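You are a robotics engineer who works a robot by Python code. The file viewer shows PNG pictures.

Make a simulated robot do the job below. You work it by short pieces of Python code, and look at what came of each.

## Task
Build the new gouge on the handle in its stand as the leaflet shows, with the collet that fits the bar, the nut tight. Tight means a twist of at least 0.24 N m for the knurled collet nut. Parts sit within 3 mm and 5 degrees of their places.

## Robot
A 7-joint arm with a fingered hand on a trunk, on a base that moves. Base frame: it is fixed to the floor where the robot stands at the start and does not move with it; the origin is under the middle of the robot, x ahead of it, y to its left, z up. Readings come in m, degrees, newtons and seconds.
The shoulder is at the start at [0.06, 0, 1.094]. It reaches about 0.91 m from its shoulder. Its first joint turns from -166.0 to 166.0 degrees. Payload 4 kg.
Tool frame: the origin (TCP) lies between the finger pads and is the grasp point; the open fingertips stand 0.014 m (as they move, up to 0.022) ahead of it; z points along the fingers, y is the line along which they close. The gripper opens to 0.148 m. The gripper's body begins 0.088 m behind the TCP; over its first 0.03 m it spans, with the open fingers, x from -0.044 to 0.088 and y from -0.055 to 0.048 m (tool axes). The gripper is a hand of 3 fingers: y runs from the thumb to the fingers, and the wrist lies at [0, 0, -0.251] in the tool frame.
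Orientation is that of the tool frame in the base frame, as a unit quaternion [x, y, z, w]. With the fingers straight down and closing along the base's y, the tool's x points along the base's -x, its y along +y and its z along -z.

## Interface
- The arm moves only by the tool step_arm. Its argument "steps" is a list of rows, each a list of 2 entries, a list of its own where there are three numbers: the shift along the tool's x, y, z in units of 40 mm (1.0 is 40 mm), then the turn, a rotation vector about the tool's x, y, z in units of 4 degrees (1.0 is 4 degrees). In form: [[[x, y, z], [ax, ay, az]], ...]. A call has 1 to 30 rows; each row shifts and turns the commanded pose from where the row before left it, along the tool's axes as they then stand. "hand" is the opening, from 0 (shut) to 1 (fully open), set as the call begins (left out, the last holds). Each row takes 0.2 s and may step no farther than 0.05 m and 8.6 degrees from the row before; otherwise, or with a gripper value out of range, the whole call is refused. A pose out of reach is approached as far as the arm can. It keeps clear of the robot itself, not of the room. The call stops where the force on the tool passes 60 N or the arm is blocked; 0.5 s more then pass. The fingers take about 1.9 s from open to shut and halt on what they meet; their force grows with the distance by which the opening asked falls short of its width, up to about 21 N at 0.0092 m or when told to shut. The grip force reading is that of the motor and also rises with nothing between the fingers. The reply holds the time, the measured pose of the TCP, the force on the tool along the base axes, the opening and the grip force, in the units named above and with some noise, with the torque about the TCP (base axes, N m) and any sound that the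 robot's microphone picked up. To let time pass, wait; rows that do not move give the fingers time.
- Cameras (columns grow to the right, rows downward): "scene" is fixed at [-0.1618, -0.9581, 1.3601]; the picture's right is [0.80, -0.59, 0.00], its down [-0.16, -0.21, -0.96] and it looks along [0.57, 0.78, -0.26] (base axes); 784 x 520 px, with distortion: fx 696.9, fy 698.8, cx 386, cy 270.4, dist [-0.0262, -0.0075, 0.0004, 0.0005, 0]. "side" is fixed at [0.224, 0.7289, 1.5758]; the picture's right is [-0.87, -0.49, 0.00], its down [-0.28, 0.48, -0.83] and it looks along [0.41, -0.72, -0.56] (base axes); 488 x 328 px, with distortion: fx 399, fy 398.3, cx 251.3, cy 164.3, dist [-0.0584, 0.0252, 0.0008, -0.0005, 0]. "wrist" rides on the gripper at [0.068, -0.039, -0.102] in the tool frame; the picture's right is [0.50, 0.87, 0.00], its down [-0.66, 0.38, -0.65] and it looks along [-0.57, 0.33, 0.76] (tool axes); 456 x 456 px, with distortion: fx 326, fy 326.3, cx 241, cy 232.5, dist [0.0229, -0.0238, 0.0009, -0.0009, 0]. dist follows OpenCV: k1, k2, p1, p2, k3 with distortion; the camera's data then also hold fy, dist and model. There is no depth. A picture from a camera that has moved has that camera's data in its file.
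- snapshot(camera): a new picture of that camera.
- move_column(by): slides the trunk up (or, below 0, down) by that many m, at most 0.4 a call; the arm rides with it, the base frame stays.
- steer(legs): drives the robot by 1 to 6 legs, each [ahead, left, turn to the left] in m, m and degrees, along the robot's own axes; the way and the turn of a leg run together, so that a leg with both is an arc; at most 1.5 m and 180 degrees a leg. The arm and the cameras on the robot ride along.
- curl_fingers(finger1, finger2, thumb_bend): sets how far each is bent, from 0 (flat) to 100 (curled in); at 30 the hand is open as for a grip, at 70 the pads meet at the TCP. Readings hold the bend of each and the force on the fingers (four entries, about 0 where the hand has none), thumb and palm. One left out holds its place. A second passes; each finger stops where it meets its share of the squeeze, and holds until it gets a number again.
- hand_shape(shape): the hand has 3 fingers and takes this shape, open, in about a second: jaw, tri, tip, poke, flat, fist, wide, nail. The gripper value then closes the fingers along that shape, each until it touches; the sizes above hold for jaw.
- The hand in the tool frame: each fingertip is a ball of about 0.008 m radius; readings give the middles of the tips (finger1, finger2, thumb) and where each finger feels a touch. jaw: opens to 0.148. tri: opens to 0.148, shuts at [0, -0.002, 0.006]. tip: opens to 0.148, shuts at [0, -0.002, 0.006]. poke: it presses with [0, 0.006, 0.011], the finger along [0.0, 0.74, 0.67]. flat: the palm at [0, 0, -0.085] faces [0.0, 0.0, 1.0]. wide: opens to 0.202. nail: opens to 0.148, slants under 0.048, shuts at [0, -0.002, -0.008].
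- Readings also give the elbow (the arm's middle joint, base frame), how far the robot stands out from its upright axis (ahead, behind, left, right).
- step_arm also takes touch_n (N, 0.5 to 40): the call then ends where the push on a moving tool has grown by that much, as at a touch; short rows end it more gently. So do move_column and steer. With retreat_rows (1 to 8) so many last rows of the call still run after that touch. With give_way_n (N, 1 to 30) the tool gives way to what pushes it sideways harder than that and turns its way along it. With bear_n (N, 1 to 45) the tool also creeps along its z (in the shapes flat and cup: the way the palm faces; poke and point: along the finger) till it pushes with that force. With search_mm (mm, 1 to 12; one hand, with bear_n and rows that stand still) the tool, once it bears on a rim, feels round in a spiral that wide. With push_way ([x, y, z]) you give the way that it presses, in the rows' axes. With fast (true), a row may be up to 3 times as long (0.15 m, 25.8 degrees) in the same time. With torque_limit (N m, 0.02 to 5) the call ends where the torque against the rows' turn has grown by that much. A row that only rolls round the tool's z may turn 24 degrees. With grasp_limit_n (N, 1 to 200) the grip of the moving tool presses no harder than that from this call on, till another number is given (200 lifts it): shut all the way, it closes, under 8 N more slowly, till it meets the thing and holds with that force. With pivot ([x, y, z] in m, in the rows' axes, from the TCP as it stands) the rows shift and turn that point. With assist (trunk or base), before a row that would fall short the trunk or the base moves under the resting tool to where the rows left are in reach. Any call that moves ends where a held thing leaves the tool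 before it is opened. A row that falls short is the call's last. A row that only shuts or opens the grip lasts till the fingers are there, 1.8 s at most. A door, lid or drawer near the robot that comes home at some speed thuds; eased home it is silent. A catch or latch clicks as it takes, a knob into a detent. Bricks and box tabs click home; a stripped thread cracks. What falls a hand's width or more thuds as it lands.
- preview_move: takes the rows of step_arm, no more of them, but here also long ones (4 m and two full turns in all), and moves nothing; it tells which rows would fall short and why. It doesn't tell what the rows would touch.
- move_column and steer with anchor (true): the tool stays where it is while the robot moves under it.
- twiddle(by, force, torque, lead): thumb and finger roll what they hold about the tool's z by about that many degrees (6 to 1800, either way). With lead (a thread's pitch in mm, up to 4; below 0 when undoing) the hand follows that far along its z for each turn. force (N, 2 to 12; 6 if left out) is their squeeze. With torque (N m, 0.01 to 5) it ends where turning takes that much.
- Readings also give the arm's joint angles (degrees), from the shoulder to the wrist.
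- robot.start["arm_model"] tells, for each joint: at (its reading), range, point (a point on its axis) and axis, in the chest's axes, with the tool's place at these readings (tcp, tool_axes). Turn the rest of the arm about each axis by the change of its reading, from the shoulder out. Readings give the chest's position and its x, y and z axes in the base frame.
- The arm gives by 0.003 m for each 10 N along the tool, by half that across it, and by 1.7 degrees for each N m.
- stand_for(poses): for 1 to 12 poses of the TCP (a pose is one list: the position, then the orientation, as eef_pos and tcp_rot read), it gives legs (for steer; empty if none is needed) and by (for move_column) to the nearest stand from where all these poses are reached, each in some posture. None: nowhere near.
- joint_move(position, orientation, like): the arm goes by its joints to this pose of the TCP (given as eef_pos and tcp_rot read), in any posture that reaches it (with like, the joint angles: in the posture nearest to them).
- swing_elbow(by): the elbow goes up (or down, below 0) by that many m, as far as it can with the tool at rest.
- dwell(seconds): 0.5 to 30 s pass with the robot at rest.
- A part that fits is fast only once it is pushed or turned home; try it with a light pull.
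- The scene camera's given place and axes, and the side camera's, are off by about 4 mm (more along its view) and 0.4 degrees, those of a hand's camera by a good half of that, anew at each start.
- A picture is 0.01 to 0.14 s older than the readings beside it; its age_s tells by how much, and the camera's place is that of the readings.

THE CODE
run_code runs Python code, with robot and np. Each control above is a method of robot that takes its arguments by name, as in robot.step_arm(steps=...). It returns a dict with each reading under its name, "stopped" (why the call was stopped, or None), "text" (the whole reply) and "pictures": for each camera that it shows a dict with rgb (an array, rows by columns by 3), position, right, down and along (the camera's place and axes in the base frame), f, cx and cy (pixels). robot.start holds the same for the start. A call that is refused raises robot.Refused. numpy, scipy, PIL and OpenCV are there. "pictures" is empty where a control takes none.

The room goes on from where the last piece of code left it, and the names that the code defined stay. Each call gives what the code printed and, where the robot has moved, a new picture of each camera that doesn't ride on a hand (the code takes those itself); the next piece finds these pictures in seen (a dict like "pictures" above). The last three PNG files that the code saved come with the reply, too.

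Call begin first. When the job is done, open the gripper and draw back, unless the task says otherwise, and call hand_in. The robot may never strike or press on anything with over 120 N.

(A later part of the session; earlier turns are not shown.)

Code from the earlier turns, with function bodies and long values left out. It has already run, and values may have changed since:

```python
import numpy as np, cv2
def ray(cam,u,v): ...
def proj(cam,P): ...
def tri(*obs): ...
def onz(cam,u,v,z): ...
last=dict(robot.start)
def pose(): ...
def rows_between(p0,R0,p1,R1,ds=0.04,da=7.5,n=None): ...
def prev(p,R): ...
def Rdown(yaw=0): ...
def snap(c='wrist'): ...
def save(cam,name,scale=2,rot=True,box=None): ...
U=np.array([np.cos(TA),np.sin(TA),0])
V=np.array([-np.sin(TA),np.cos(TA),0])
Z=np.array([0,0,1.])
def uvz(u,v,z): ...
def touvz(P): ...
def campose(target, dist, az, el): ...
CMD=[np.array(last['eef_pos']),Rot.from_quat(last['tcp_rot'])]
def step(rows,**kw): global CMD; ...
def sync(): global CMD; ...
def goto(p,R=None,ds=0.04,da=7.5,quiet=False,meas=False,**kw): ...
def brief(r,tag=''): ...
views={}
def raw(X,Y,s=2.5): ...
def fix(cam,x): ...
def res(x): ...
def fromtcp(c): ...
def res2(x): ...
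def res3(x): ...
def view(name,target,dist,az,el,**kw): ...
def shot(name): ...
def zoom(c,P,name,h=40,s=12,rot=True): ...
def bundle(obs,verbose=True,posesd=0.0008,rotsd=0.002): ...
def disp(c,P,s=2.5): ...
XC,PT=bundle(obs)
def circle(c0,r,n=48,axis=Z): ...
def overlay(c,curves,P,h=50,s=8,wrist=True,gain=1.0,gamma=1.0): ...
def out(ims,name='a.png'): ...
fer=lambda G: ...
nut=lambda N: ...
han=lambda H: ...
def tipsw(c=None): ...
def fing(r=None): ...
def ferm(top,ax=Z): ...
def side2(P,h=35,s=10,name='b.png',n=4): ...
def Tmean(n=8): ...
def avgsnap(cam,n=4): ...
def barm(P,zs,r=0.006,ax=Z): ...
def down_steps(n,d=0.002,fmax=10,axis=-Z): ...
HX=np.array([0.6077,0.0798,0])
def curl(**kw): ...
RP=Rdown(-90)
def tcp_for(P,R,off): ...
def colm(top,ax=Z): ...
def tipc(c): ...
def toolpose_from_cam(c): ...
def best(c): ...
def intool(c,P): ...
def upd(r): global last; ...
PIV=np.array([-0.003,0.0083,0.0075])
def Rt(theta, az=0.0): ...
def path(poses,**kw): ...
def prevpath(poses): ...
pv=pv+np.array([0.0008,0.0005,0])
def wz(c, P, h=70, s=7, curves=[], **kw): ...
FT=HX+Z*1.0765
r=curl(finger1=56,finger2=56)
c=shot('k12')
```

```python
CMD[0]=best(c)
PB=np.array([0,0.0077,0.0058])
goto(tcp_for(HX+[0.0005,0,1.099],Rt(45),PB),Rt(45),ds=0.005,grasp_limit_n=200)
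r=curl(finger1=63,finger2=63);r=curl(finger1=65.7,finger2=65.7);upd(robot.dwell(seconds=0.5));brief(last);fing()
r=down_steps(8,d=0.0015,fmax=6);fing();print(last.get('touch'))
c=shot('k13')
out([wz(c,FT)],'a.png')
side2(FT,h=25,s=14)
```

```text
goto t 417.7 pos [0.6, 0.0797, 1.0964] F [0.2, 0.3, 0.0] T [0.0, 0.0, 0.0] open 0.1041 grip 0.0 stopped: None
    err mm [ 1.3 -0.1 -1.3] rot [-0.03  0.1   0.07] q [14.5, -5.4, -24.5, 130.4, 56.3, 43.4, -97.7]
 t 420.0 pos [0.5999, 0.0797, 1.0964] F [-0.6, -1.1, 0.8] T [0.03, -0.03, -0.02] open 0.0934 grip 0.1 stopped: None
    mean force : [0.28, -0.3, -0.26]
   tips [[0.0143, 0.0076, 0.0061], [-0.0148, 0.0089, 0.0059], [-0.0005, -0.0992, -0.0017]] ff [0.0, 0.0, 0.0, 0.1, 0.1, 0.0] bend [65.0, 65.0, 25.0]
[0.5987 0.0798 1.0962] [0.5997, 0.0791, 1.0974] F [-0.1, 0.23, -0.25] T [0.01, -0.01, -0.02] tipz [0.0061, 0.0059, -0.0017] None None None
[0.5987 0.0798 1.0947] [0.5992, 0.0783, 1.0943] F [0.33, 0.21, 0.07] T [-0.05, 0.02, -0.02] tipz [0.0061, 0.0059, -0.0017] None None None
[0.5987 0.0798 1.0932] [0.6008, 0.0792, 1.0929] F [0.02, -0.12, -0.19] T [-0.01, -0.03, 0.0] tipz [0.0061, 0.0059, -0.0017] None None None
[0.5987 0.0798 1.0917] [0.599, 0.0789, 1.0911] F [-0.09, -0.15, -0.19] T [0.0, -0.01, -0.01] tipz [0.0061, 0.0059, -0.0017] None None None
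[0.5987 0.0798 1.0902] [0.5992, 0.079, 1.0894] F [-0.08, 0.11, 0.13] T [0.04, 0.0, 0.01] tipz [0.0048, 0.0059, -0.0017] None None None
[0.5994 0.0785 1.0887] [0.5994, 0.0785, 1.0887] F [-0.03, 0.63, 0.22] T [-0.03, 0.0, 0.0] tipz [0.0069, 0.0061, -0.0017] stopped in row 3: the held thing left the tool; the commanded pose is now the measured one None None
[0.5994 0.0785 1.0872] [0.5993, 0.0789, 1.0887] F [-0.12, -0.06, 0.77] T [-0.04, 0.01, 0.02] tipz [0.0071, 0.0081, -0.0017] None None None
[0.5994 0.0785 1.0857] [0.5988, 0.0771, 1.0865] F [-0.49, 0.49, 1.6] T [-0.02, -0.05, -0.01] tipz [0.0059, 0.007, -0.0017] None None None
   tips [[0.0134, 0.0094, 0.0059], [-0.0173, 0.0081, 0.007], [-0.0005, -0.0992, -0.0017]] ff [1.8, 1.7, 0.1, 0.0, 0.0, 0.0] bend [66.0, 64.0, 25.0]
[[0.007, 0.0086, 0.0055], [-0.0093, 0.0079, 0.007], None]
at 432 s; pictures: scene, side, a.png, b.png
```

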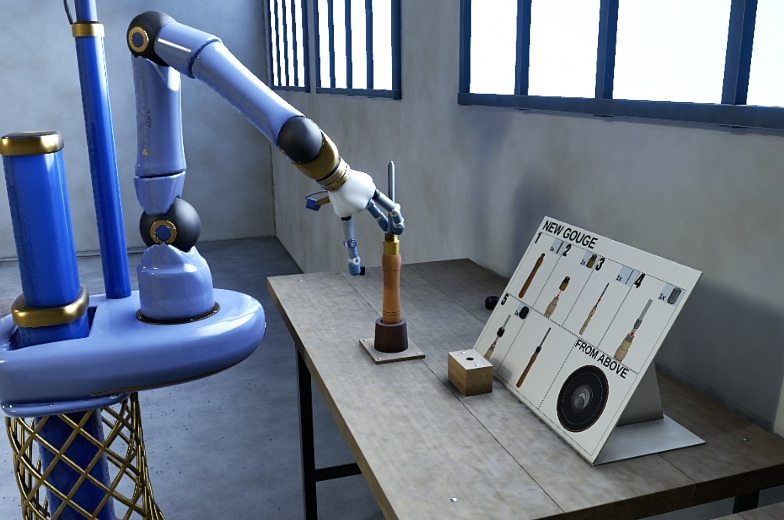

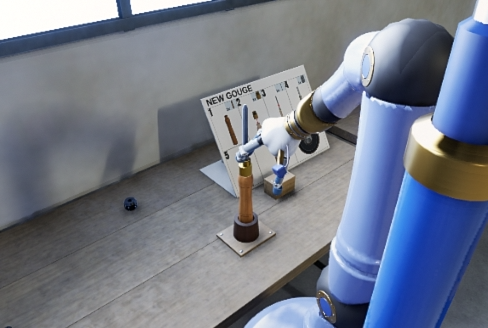

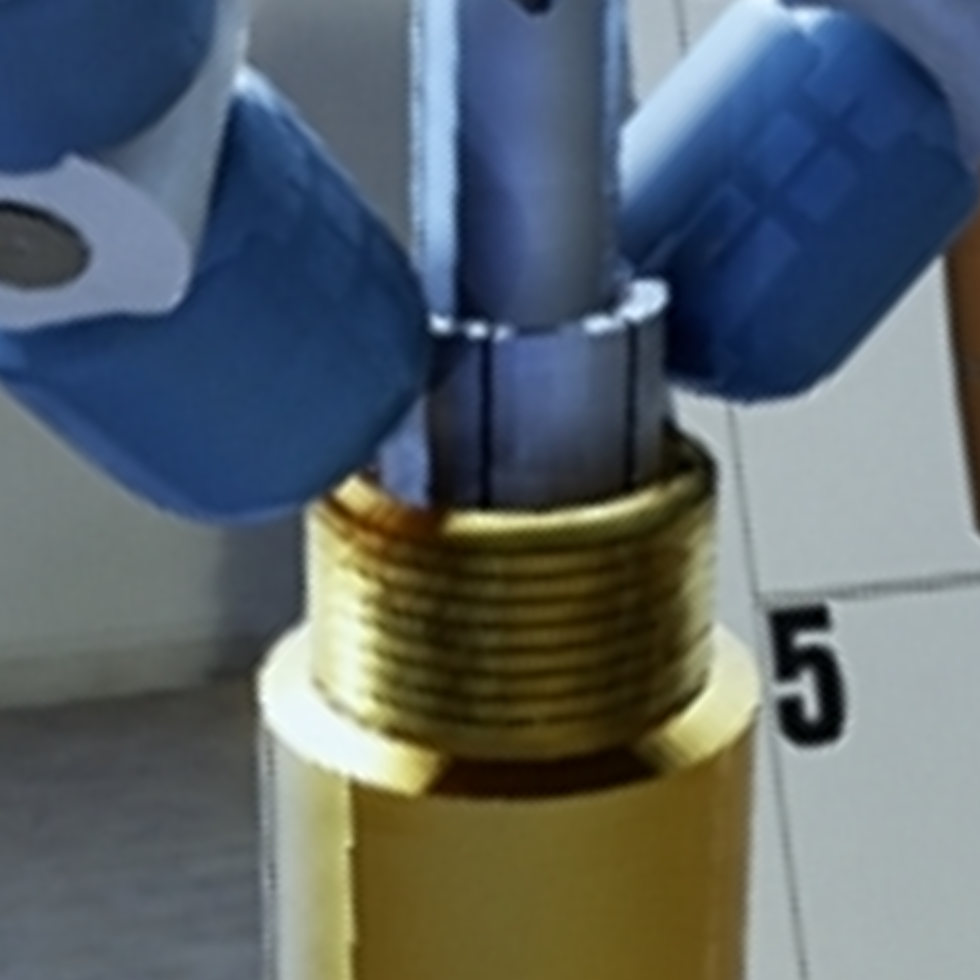

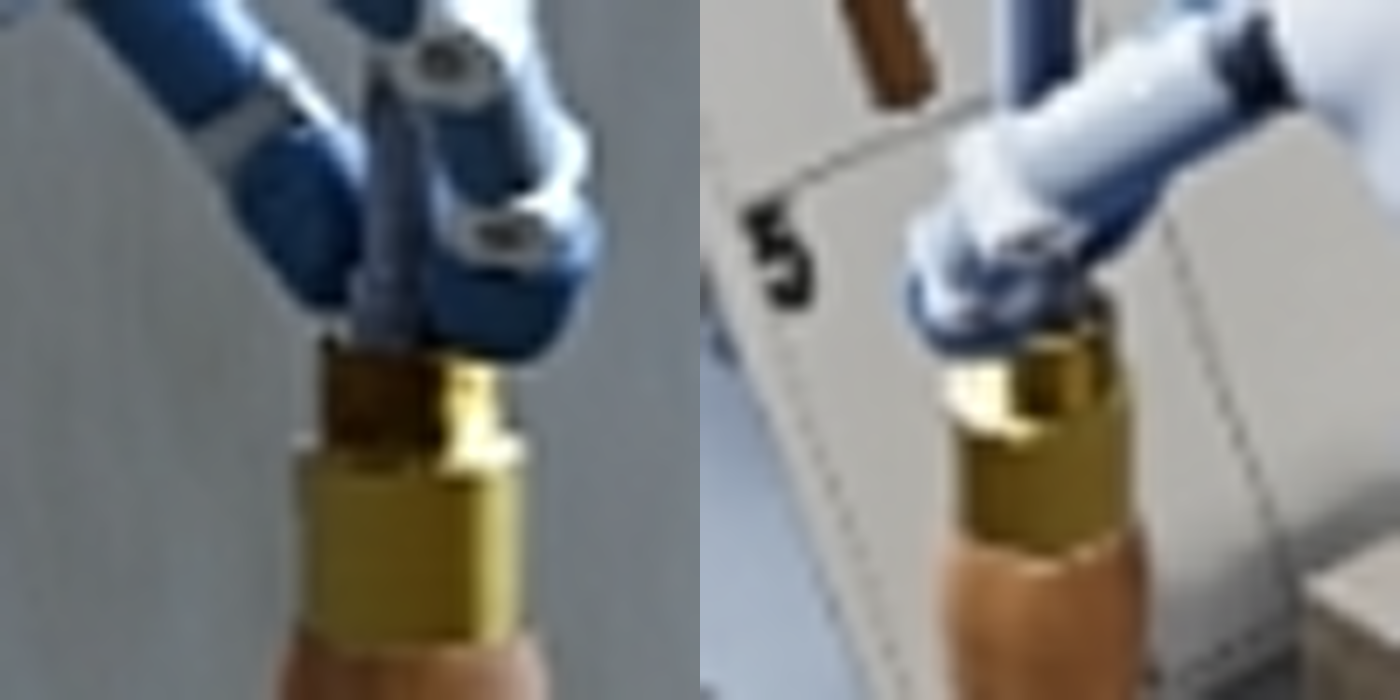

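```python
r=curl(finger1=68,finger2=68);upd(robot.dwell(seconds=0.5));brief(last);fing()
r=down_steps(4,d=0.0012,fmax=7);fing();print(last.get('touch'))
c=shot('k14')
out([wz(c,FT)],'a.png')
side2(FT,h=25,s=14)
```

```text
t 433.4 pos [0.5993, 0.0794, 1.0867] F [0.1, 0.2, 3.2] T [-0.01, -0.03, -0.05] open 0.0902 grip 6.1 stopped: None
    touch : [[0.0061, 0.0058, 0.0081], [-0.0107, 0.0067, 0.0089], None]
    mean force : [0.1, 0.3, 3.55]
   tips [[0.0119, 0.0044, 0.0083], [-0.0154, 0.0083, 0.009], [-0.0005, -0.0992, -0.0017]] ff [6.5, 5.9, 0.0, 0.1, 0.0, 0.0] bend [66.0, 63.0, 25.0]
[0.5994 0.0785 1.0845] [0.5991, 0.0784, 1.0864] F [-0.03, 0.64, 4.86] T [-0.04, -0.04, -0.05] tipz [0.0073, 0.0082, -0.0017] None None None
[0.5994 0.0785 1.0833] [0.6004, 0.0789, 1.085] F [-0.04, 0.8, 5.66] T [-0.03, -0.07, -0.02] tipz [0.0085, 0.0082, -0.0017] None None None
[0.5994 0.0785 1.0821] [0.5986, 0.0802, 1.0834] F [0.07, 0.49, 7.04] T [0.0, -0.05, 0.04] tipz [0.0085, 0.0082, -0.0017] None None None
   tips [[0.0109, 0.0067, 0.0085], [-0.0175, 0.008, 0.0082], [-0.0005, -0.0992, -0.0017]] ff [7.5, 6.5, 0.1, 0.1, 0.1, 0.0] bend [67.0, 63.0, 25.0]
[[0.006, 0.0068, 0.0086], [-0.0126, 0.0076, 0.0085], None]
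at 438 s; pictures: scene, side, a.png, b.png
```

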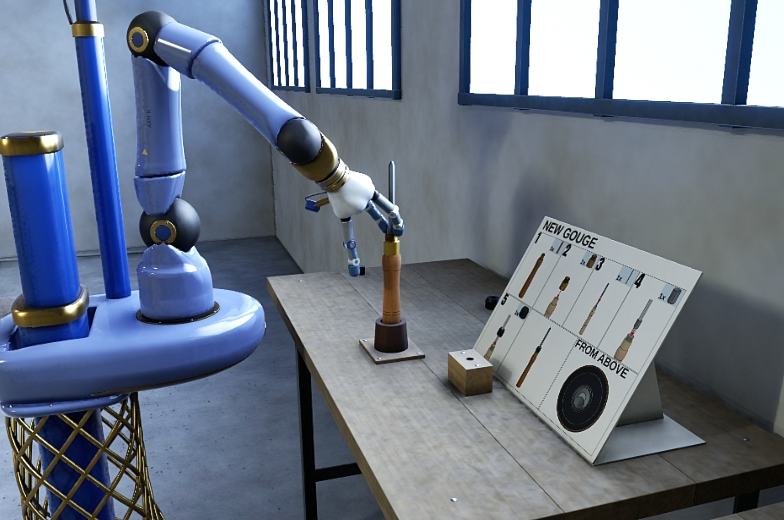

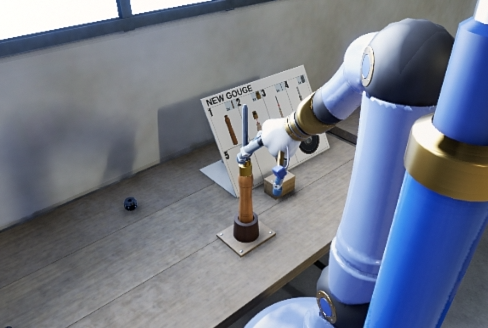

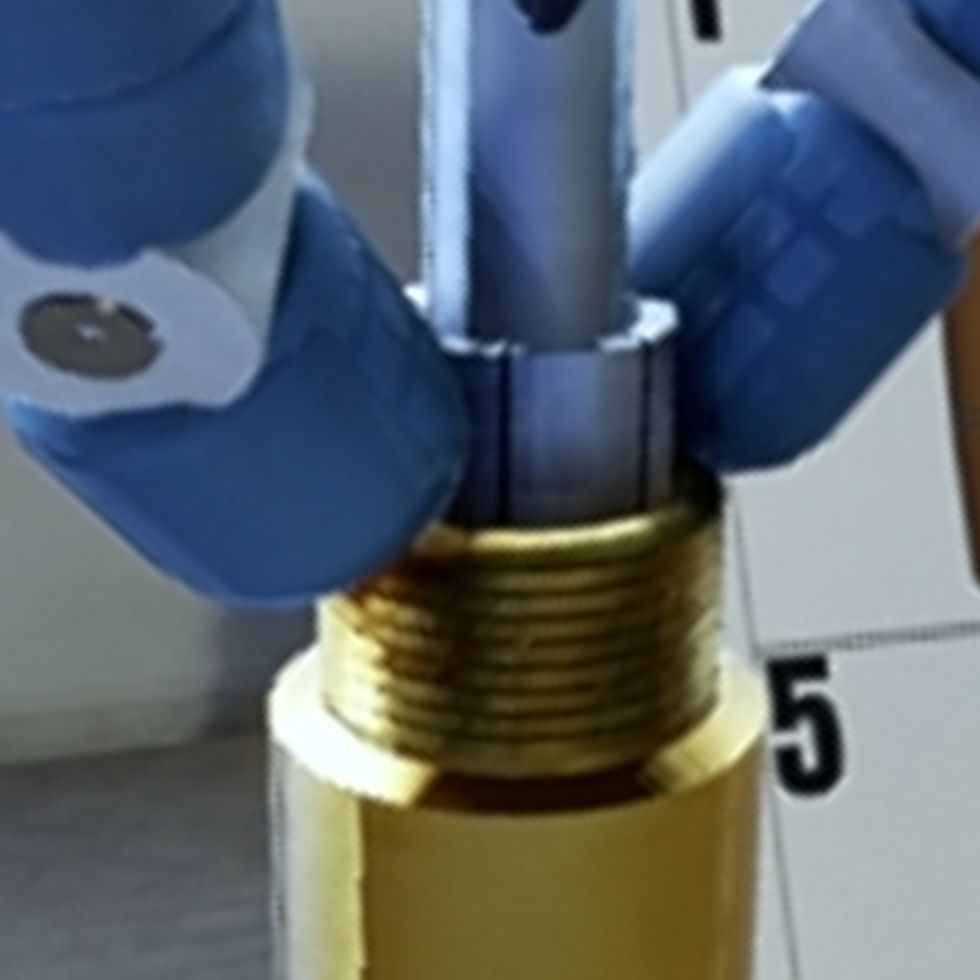

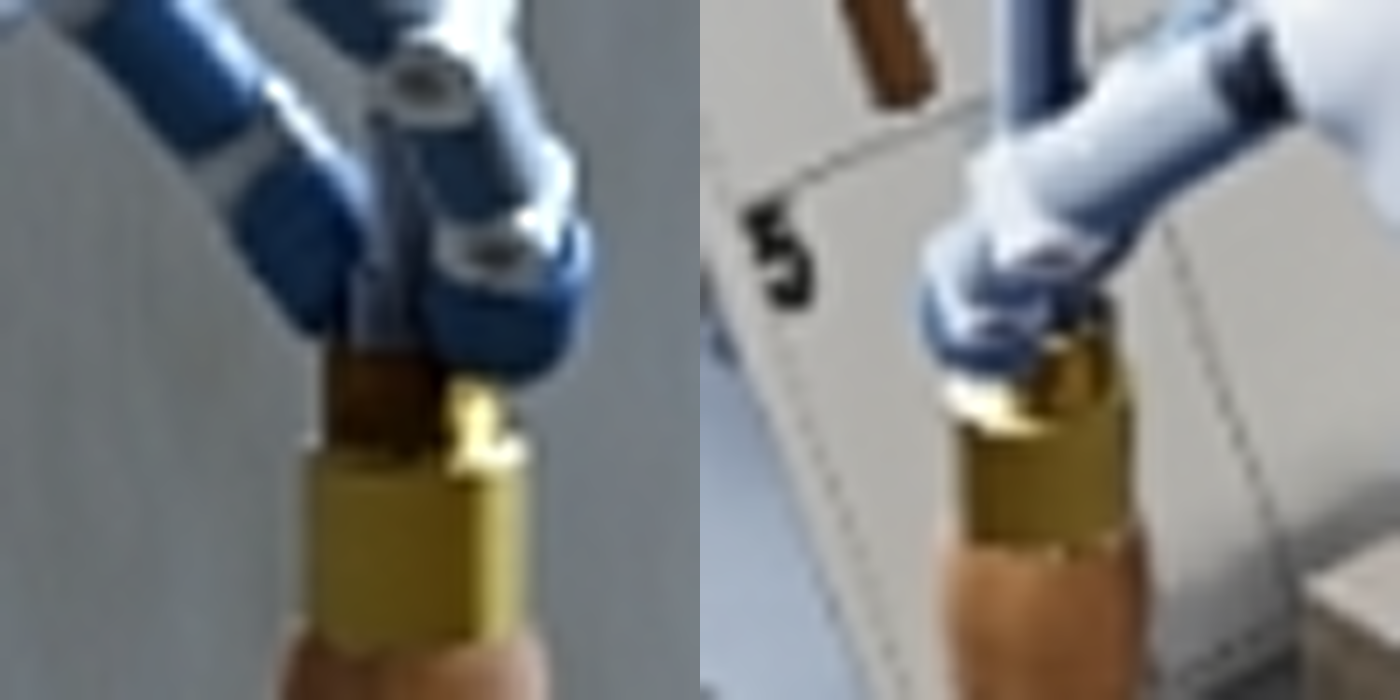

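```python
r=down_steps(7,d=0.0013,fmax=8,axis=Z);fing();print(last.get('touch'))
c=shot('k15')
out([wz(c,FT)],'a.png')
P5=onz(fix(views['b5'],XC),*raw(340,640),0.89)
def leaf_rect(c,v0,v1,s0,s1,res=0.0001):
    # leaflet plane: bottom edge u=0.685,z=0.845, top u=0.835,z=1.108
    b=uvz(0.683,0,0.845);e=uvz(0.150,0,0.263);e/=np.linalg.norm(e)
    vs=np.arange(v1,v0,-res);ss=np.arange(s1,s0,-res)
    P=b+vs[None,:,None]*V+ss[:,None,None]*e
    q=proj(fix(c,XC),P.reshape(-1,3)).reshape(len(ss),len(vs),2).astype(np.float32)
    return cv2.remap(c['rgb'],q[...,0],q[...,1],cv2.INTER_CUBIC)
out([leaf_rect(views[v],0.11,0.18,0.0,0.10) for v in('b5','b7')],'b.png')
out([leaf_rect(views[v],-0.01,0.05,0.04,0.14) for v in('b5','b6')],'c.png')
```

```text
[0.5994 0.0785 1.0834] [0.5989, 0.0798, 1.0838] F [-0.39, 0.61, 5.21] T [-0.02, -0.05, -0.02] tipz [0.0085, 0.0082, -0.0017] None None None
[0.5994 0.0785 1.0847] [0.5997, 0.0788, 1.084] F [-0.1, 0.45, 3.33] T [-0.04, -0.02, 0.02] tipz [0.0076, 0.0082, -0.0017] None None None
[0.5994 0.0785 1.086 ] [0.5998, 0.0778, 1.0867] F [0.19, 0.49, 1.83] T [-0.02, 0.0, -0.02] tipz [0.0076, 0.0079, -0.0017] None None None
[0.5994 0.0785 1.0873] [0.6001, 0.0786, 1.0863] F [0.01, 0.46, 0.07] T [0.03, 0.0, -0.03] tipz [0.0076, 0.0092, -0.0017] None None None
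[0.5994 0.0785 1.0886] [0.5991, 0.0795, 1.088] F [0.23, 0.68, -0.23] T [0.0, 0.02, -0.01] tipz [0.0075, 0.0092, -0.0017] None None None
[0.5994 0.0785 1.0899] [0.599, 0.0783, 1.0893] F [0.16, 0.55, -0.45] T [0.0, 0.01, -0.02] tipz [0.0074, 0.0092, -0.0017] None None None
[0.5994 0.0785 1.0912] [0.5994, 0.0795, 1.0929] F [-0.17, 0.4, -0.38] T [0.02, 0.02, -0.02] tipz [0.0074, 0.0092, -0.0017] None None None
   tips [[0.0097, 0.0048, 0.0074], [-0.0184, 0.0066, 0.0092], [-0.0005, -0.0992, -0.0017]] ff [5.7, 5.4, 0.0, 0.0, 0.0, 0.0] bend [68.0, 63.0, 25.0]
[[0.0051, 0.0047, 0.0081], [-0.0118, 0.0068, 0.0087], None]
at 447 s; pictures: scene, side, a.png, b.png, c.png
```

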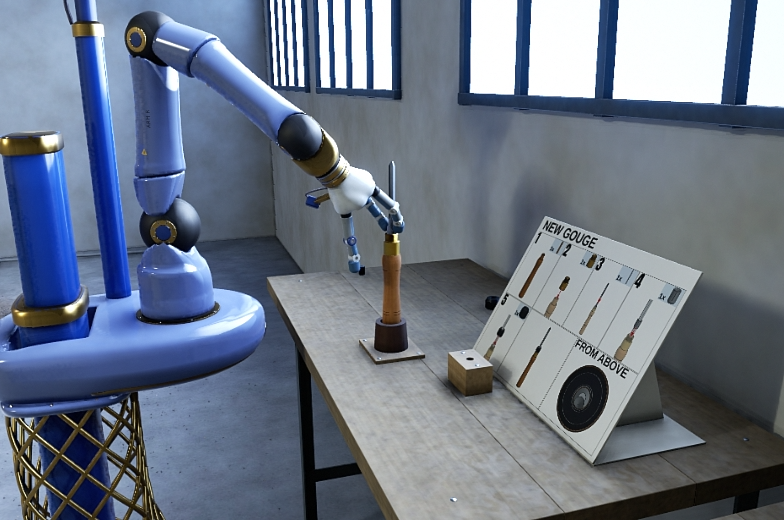

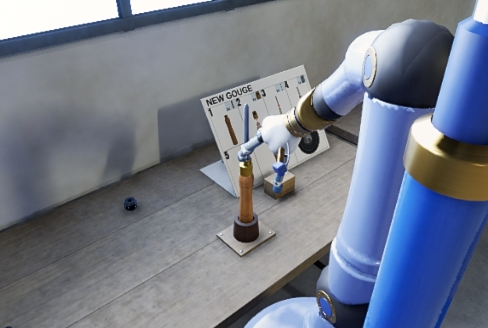

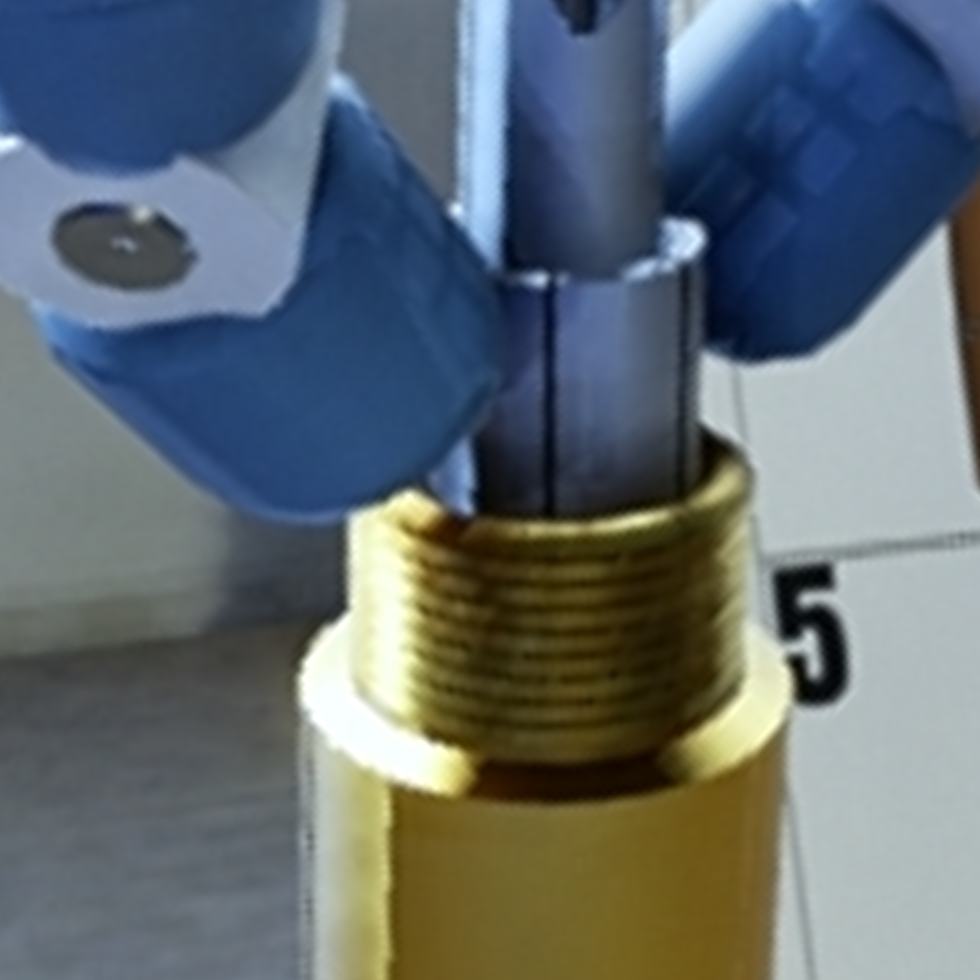

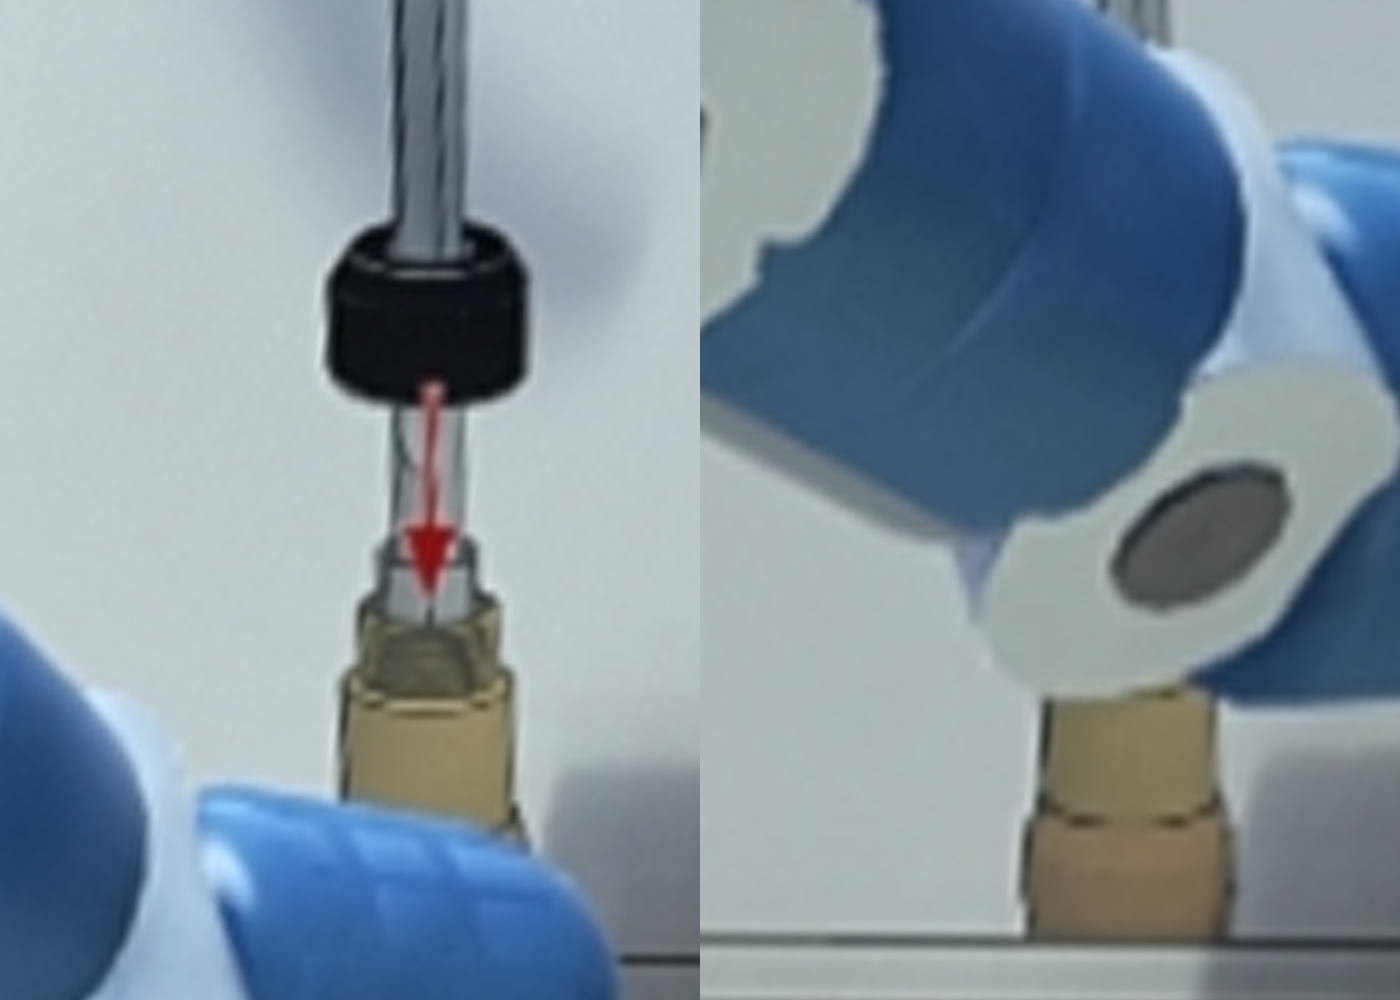

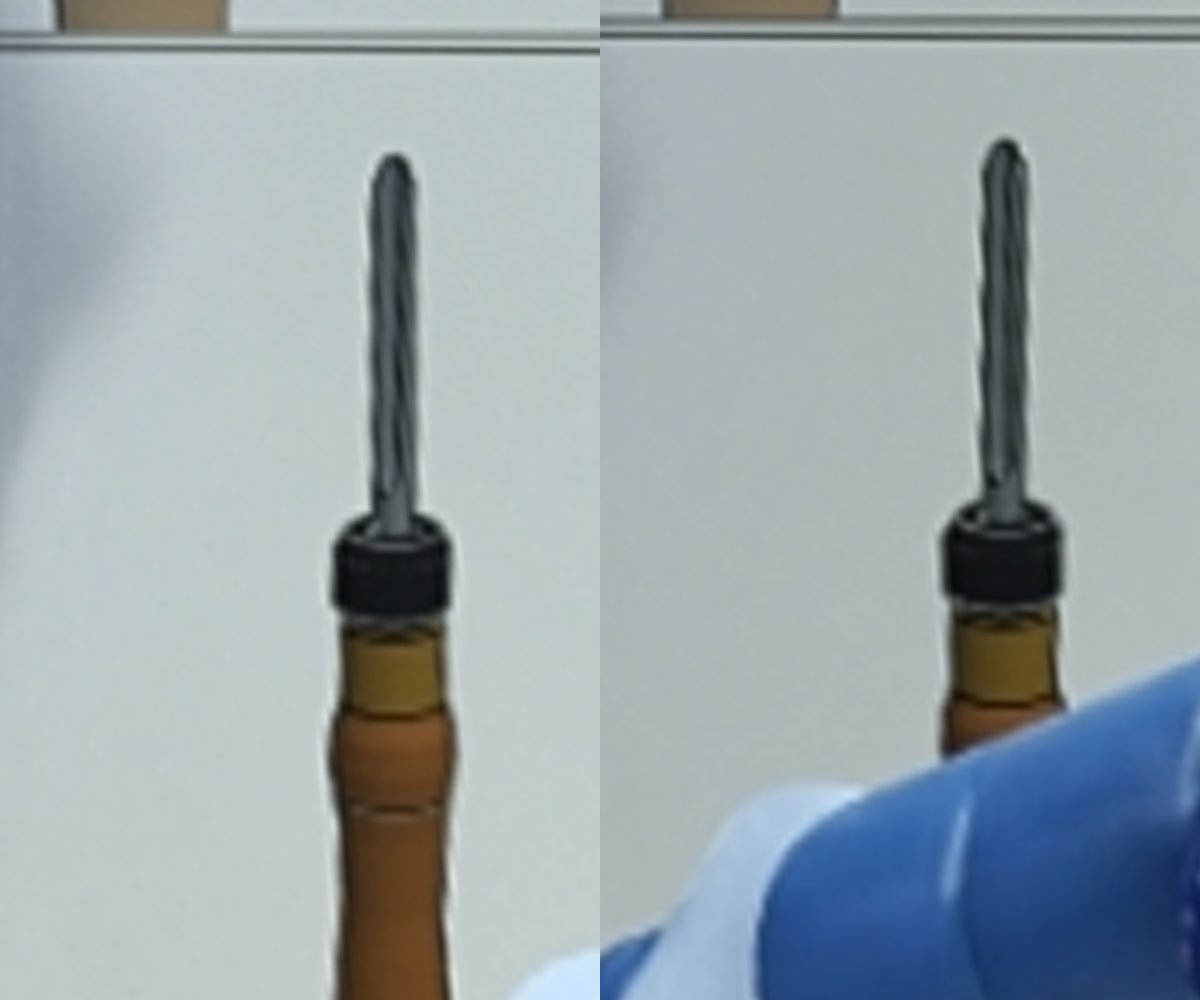

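```python
goto(CMD[0]+[-0.001,0.003,0],quiet=True)
r=down_steps(5,d=0.0015,fmax=2.5)
r=curl(finger1=61,finger2=61);r=curl(finger1=55,finger2=55);upd(robot.dwell(seconds=1.5));fing()
c=shot('k16')
out([wz(c,FT)],'a.png')
side2(FT,h=25,s=14)
```

```text
[0.5984 0.0815 1.0897] [0.5991, 0.0817, 1.0898] F [0.27, 0.03, -0.11] T [0.0, 0.02, 0.02] tipz [0.0074, 0.0092, -0.0017] None None None
[0.5984 0.0815 1.0882] [0.5976, 0.081, 1.0891] F [-0.17, 0.66, -0.06] T [-0.01, 0.02, 0.02] tipz [0.0074, 0.0092, -0.0017] None None None
[0.5984 0.0815 1.0867] [0.5972, 0.0817, 1.0863] F [0.21, 0.55, 1.05] T [0.02, -0.01, 0.0] tipz [0.0074, 0.0092, -0.0017] None None None
[0.5984 0.0815 1.0852] [0.5977, 0.0815, 1.0852] F [-0.06, 0.59, 3.02] T [0.02, -0.02, 0.0] tipz [0.0074, 0.0095, -0.0017] None None None
   tips [[0.0309, 0.0175, 0.006], [-0.0304, 0.0176, 0.0064], [-0.0005, -0.0992, -0.0017]] ff [0.1, 0.0, 0.0, 0.0, 0.0, 0.1] bend [55.0, 55.0, 24.0]
at 456 s; pictures: scene, side, a.png, b.png
```

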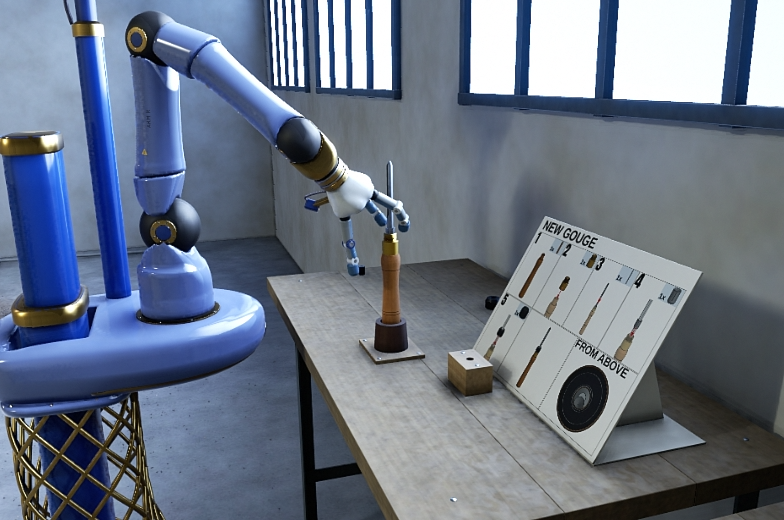

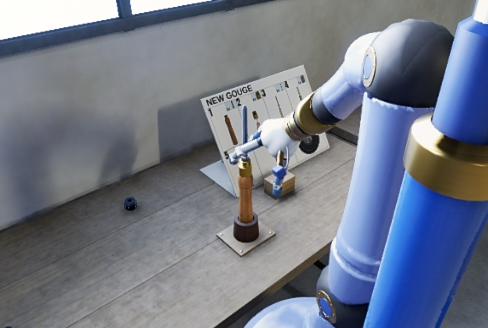

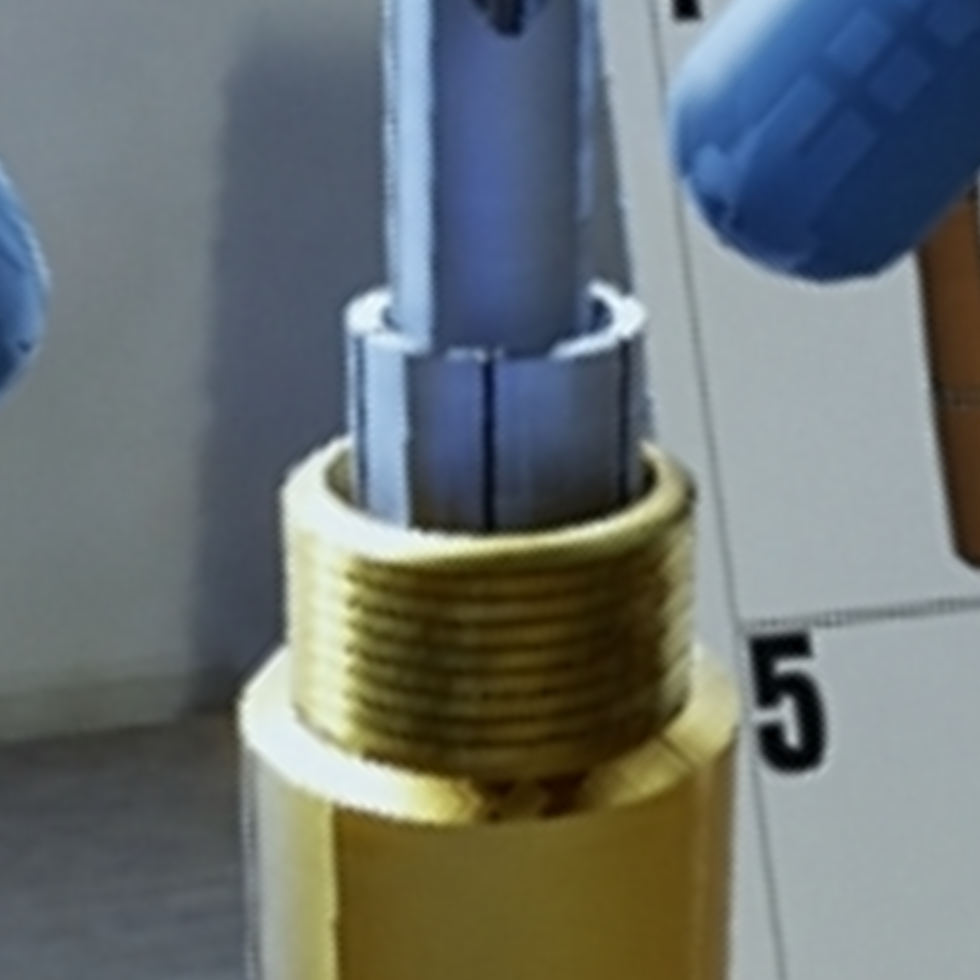

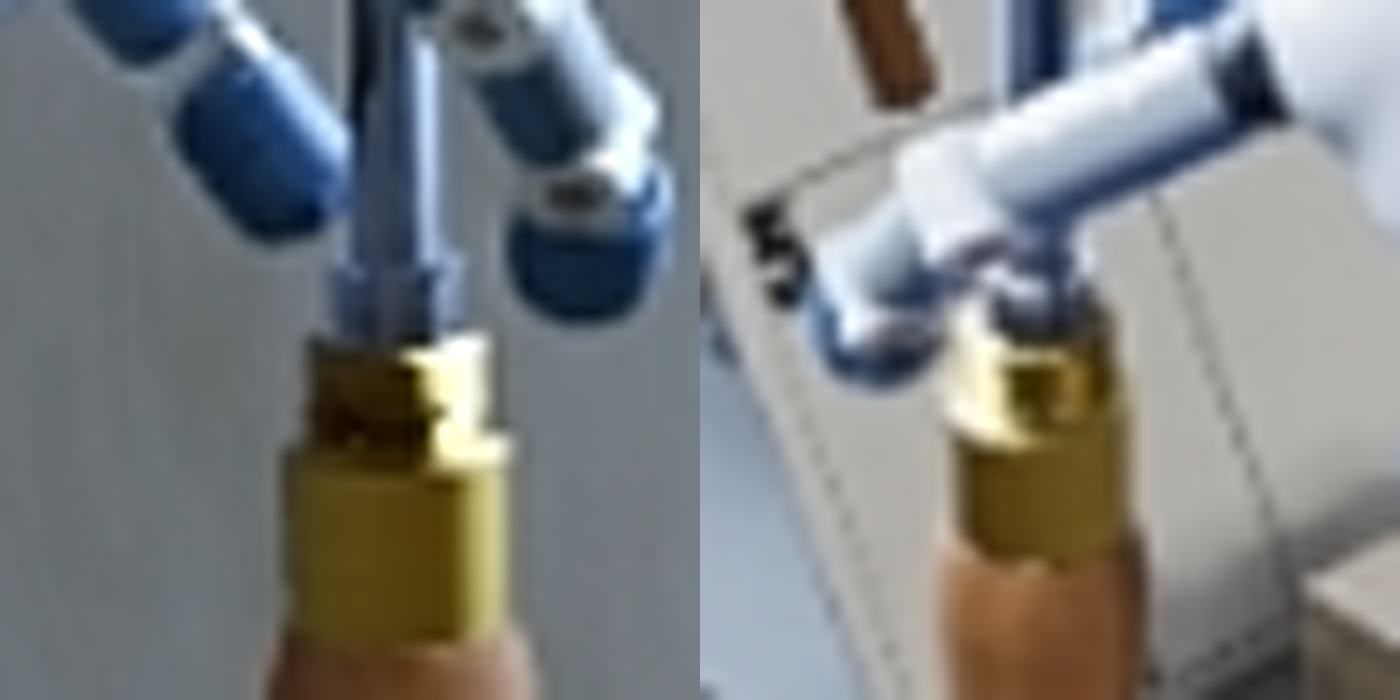

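```python
PN=np.array([0,0.0145,0.006])
NC=HX+Z*1.083
for th in (45,):
    print('ccw');prevpath([(tcp_for(NC,Rt(th,a),PN),Rt(th,a)) for a in np.arange(0,121,15)])
    print('cw');prevpath([(tcp_for(NC,Rt(th,a),PN),Rt(th,a)) for a in np.arange(0,-181,-15)])
goto(CMD[0]+[-0.03,0,0.05],ds=0.015,quiet=True)
goto(CMD[0]+[-0.01,0,0.13],ds=0.03,quiet=True)
goto(uvz(0.56,0.42,1.27),RP)
N=PT['N']
for th in (0,5,10,15):
    R=Rt(th,-15);print(th);prev(tcp_for(N-Z*0.014,R,PN),R)
```

```text
ccw
would fall short: row 9 (row 9: joint 6 at its end (1 is at the shoulder); short by 0.002 m and 8.0 degrees; the last pose is in reach with the trunk moved by 0.05 m; with assist the robot looks for a place from which the rows are in reach)
fingertips at the last pose, as now bent (base frame): [[0.579, 0.066, 1.085], [0.633, 0.097, 1.085], [0.651, 0.005, 1.008]]
cw
every row is in reach
fingertips at the last pose, as now bent (base frame): [[0.605, 0.05, 1.085], [0.605, 0.112, 1.085], [0.694, 0.081, 1.008]]
goto t 460.7 pos [0.6645, 0.2131, 1.2706] F [-0.2, -0.4, -0.5] T [0.0, -0.03, -0.01] open 0.1059 grip 0.0 stopped: None
    err mm [-2.5  0.6  0.6] rot [-0.24 -0.08 -0.24] q [5.7, 10.8, 10.6, 67.5, -2.3, 101.8, -15.0]
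0
would fall short: row 5 (row 5: the arm is stretched; short by 0.044 m and 1.0 degrees; no clear posture reaches the last pose from here; it does with the base 0.1 m ahead and 0.0 to the left; it does with the tool turned by [15.0, -26.0, 0.0] degrees about the base axes; with assist the robot looks for a place from which the rows are in reach)
fingertips at the last pose, as now bent (base frame): [[0.964, 0.173, 0.85], [0.948, 0.113, 0.85], [0.843, 0.173, 0.858]]
5
every row is in reach
fingertips at the last pose, as now bent (base frame): [[0.964, 0.173, 0.851], [0.948, 0.113, 0.85], [0.842, 0.173, 0.849]]
10
every row is in reach
fingertips at the last pose, as now bent (base frame): [[0.964, 0.173, 0.851], [0.948, 0.113, 0.851], [0.843, 0.173, 0.839]]
15
every row is in reach
fingertips at the last pose, as now bent (base frame): [[0.964, 0.173, 0.851], [0.948, 0.113, 0.851], [0.845, 0.173, 0.829]]
at 461 s; pictures: scene, side
```

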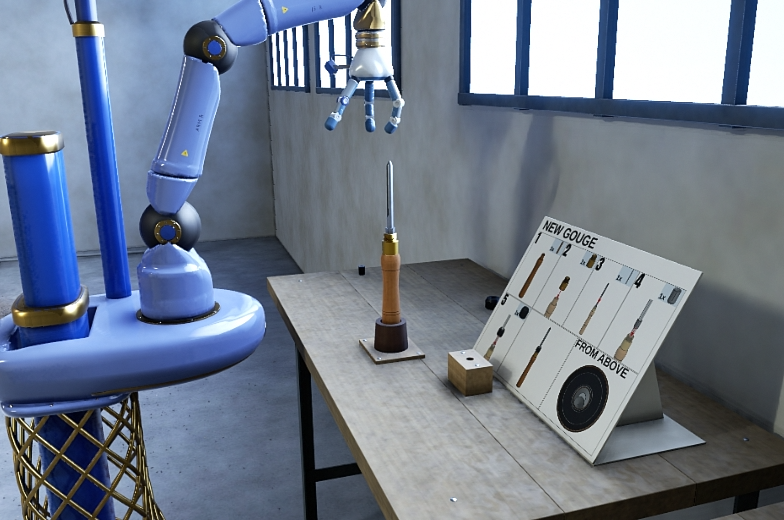

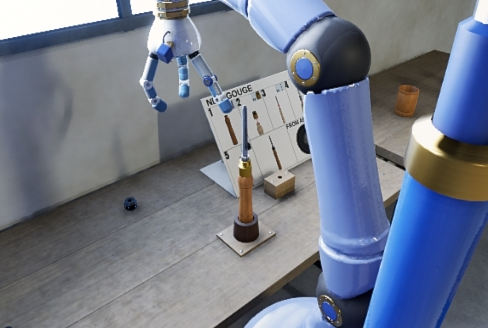

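```python
r=curl(finger1=51,finger2=51,thumb_bend=3);upd(robot.dwell(seconds=1.5));fing()
PN=np.array([0,0.0142,0.006])
RN=Rt(8,-15)
goto(tcp_for(N+Z*0.2-U*0.1,RN,PN),RN,quiet=True)
goto(tcp_for(N+Z*0.04,RN,PN),RN,ds=0.03)
c=shot('n2');print(best(c),CMD[0])
def nutm(top,ax=Z):
    ax=np.array(ax);top=np.array(top);return [circle(top,0.007,axis=ax),circle(top,0.0143,axis=ax),circle(top-ax*0.0065,0.018,axis=ax),circle(top-ax*0.024,0.018,axis=ax)]
Nn=np.array([N[0],N[1],0.865])
out([overlay(c,nutm(Nn)+tipc(c),Nn,h=110,s=4,gamma=0.6),overlay(views['n1'],nutm(Nn),Nn,h=55,s=8,gamma=0.6)],'a.png')
```

```text
tips [[0.0368, 0.0224, 0.0063], [-0.037, 0.0211, 0.0064], [0.0002, -0.1152, -0.0158]] ff [0.1, 0.0, 0.0, 0.1, 0.0, 0.0] bend [51.0, 51.0, 12.0]
goto t 466.8 pos [0.9347, 0.146, 0.9108] F [0.5, -0.5, 0.2] T [0.02, -0.01, -0.03] open 0.128 grip 0.0 stopped: None
    err mm [-1.3  1.1  0.5] rot [-0.14  0.25 -0.08] q [-2.2, 69.5, 6.1, 30.5, -6.0, 72.4, 1.0]
[0.93584227 0.14579847 0.91011506] [0.93604418 0.14486983 0.91030821]
at 467 s; pictures: scene, side, a.png
```

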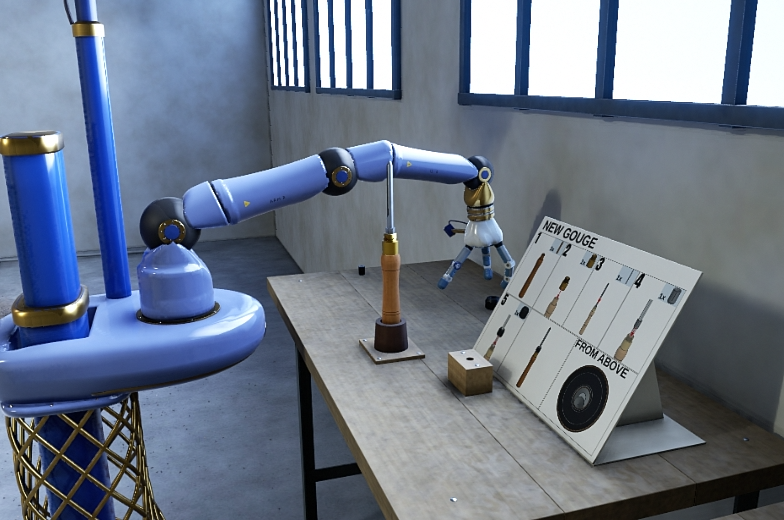

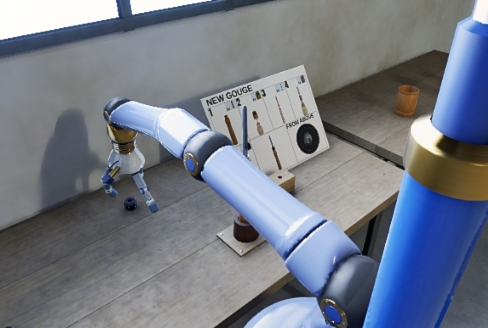

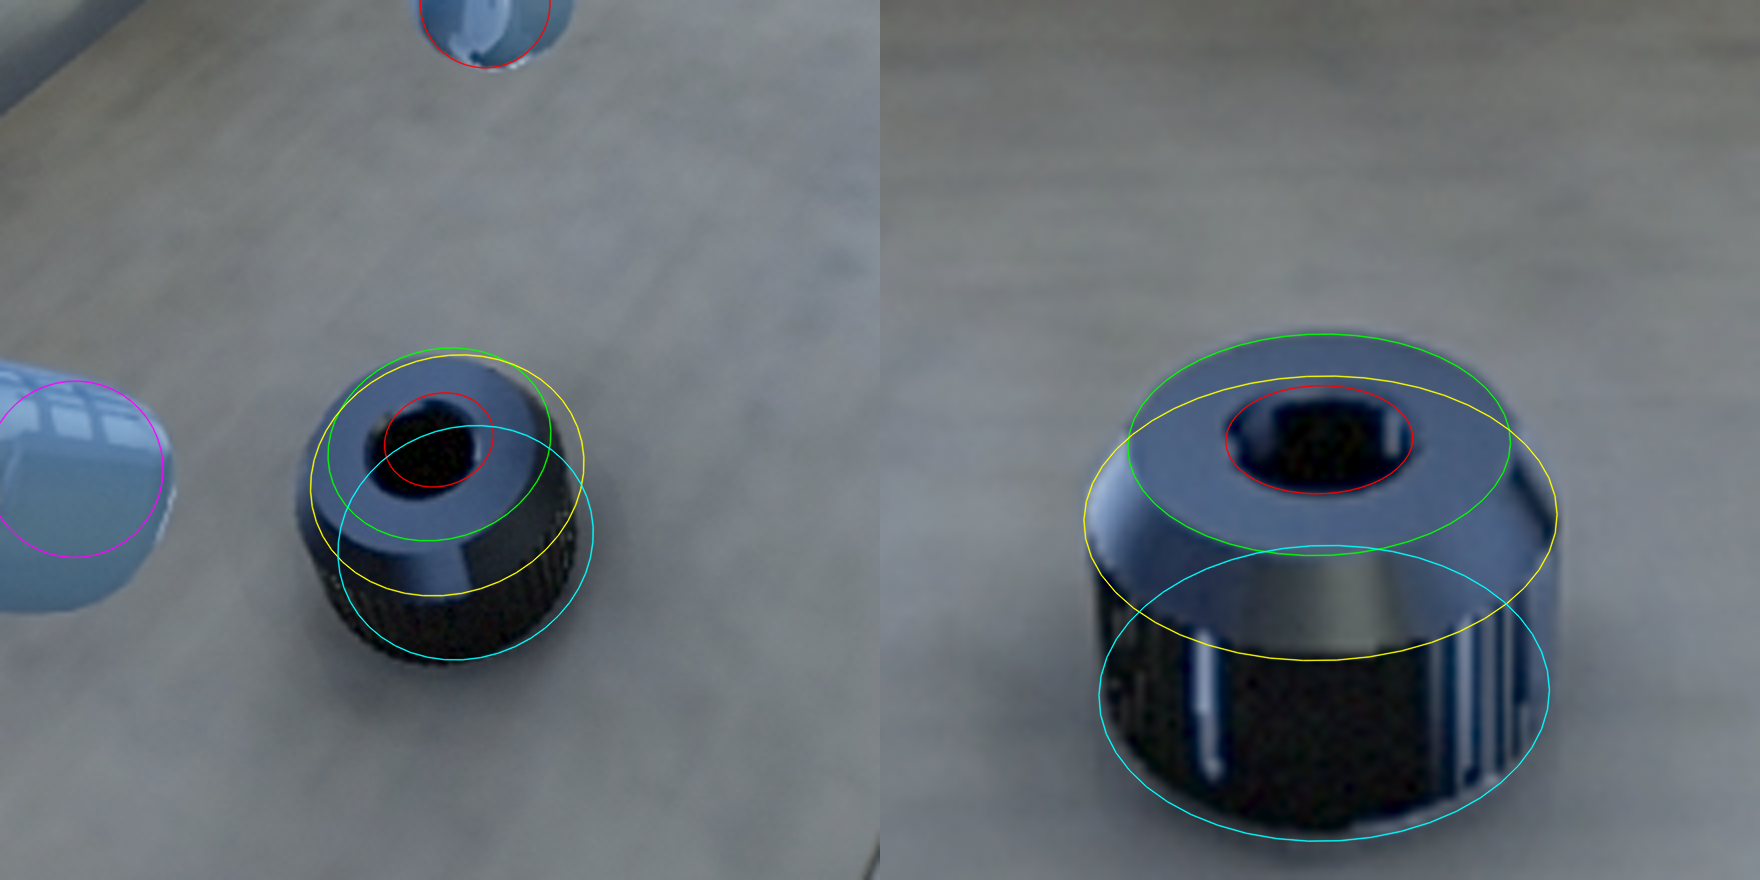

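```python
def crop2raw(c,P,h,s,X,Y):
    u,v=np.round(proj(fix(c,XC),P)[0]).astype(int);return (u+h-X/s-0.5,v+h-Y/s-0.5)
N2=onz(fix(c,XC),*crop2raw(c,Nn,110,4,423,453),0.865);print(N2,N2-Nn)
pc,Rc=toolpose_from_cam(c)
CMD[0]=pc.copy()
Np=np.array([N2[0],N2[1],0.8535])
goto(tcp_for(Np+Z*0.02,RN,PN),RN,ds=0.01,quiet=True)
goto(tcp_for(Np,RN,PN),RN,ds=0.004,touch_n=3)
c=shot('n3');pc,Rc=toolpose_from_cam(c);print(pc,last['eef_pos'],CMD[0]);fing()
out([overlay(c,nutm(N2)+tipc(c),N2,h=120,s=4,gamma=0.6)],'a.png')
side2(N2,h=30,s=12)
```

```text
[0.95181622 0.14343978 0.865     ] [0.0013828  0.00242554 0.        ]
goto t 469.8 pos [0.938, 0.1466, 0.8561] F [-0.6, -0.1, 0.5] T [-0.02, -0.02, -0.02] open 0.128 grip 0.0 stopped: None
    err mm [ 0.6 -0.7 -1.4] rot [-0.14  0.25 -0.08] q [-2.2, 72.9, 5.8, 33.2, -6.1, 66.3, 1.4]
[0.93717673 0.14605436 0.85811459] [0.9378, 0.1467, 0.8562] [0.93742697 0.14729537 0.85746535]
   tips [[0.0368, 0.0224, 0.0063], [-0.0367, 0.0219, 0.0065], [0.0002, -0.1152, -0.0158]] ff [0.1, 0.1, 0.1, 0.0, 0.0, 0.0] bend [51.0, 51.0, 12.0]
at 470 s; pictures: scene, side, a.png, b.png
```

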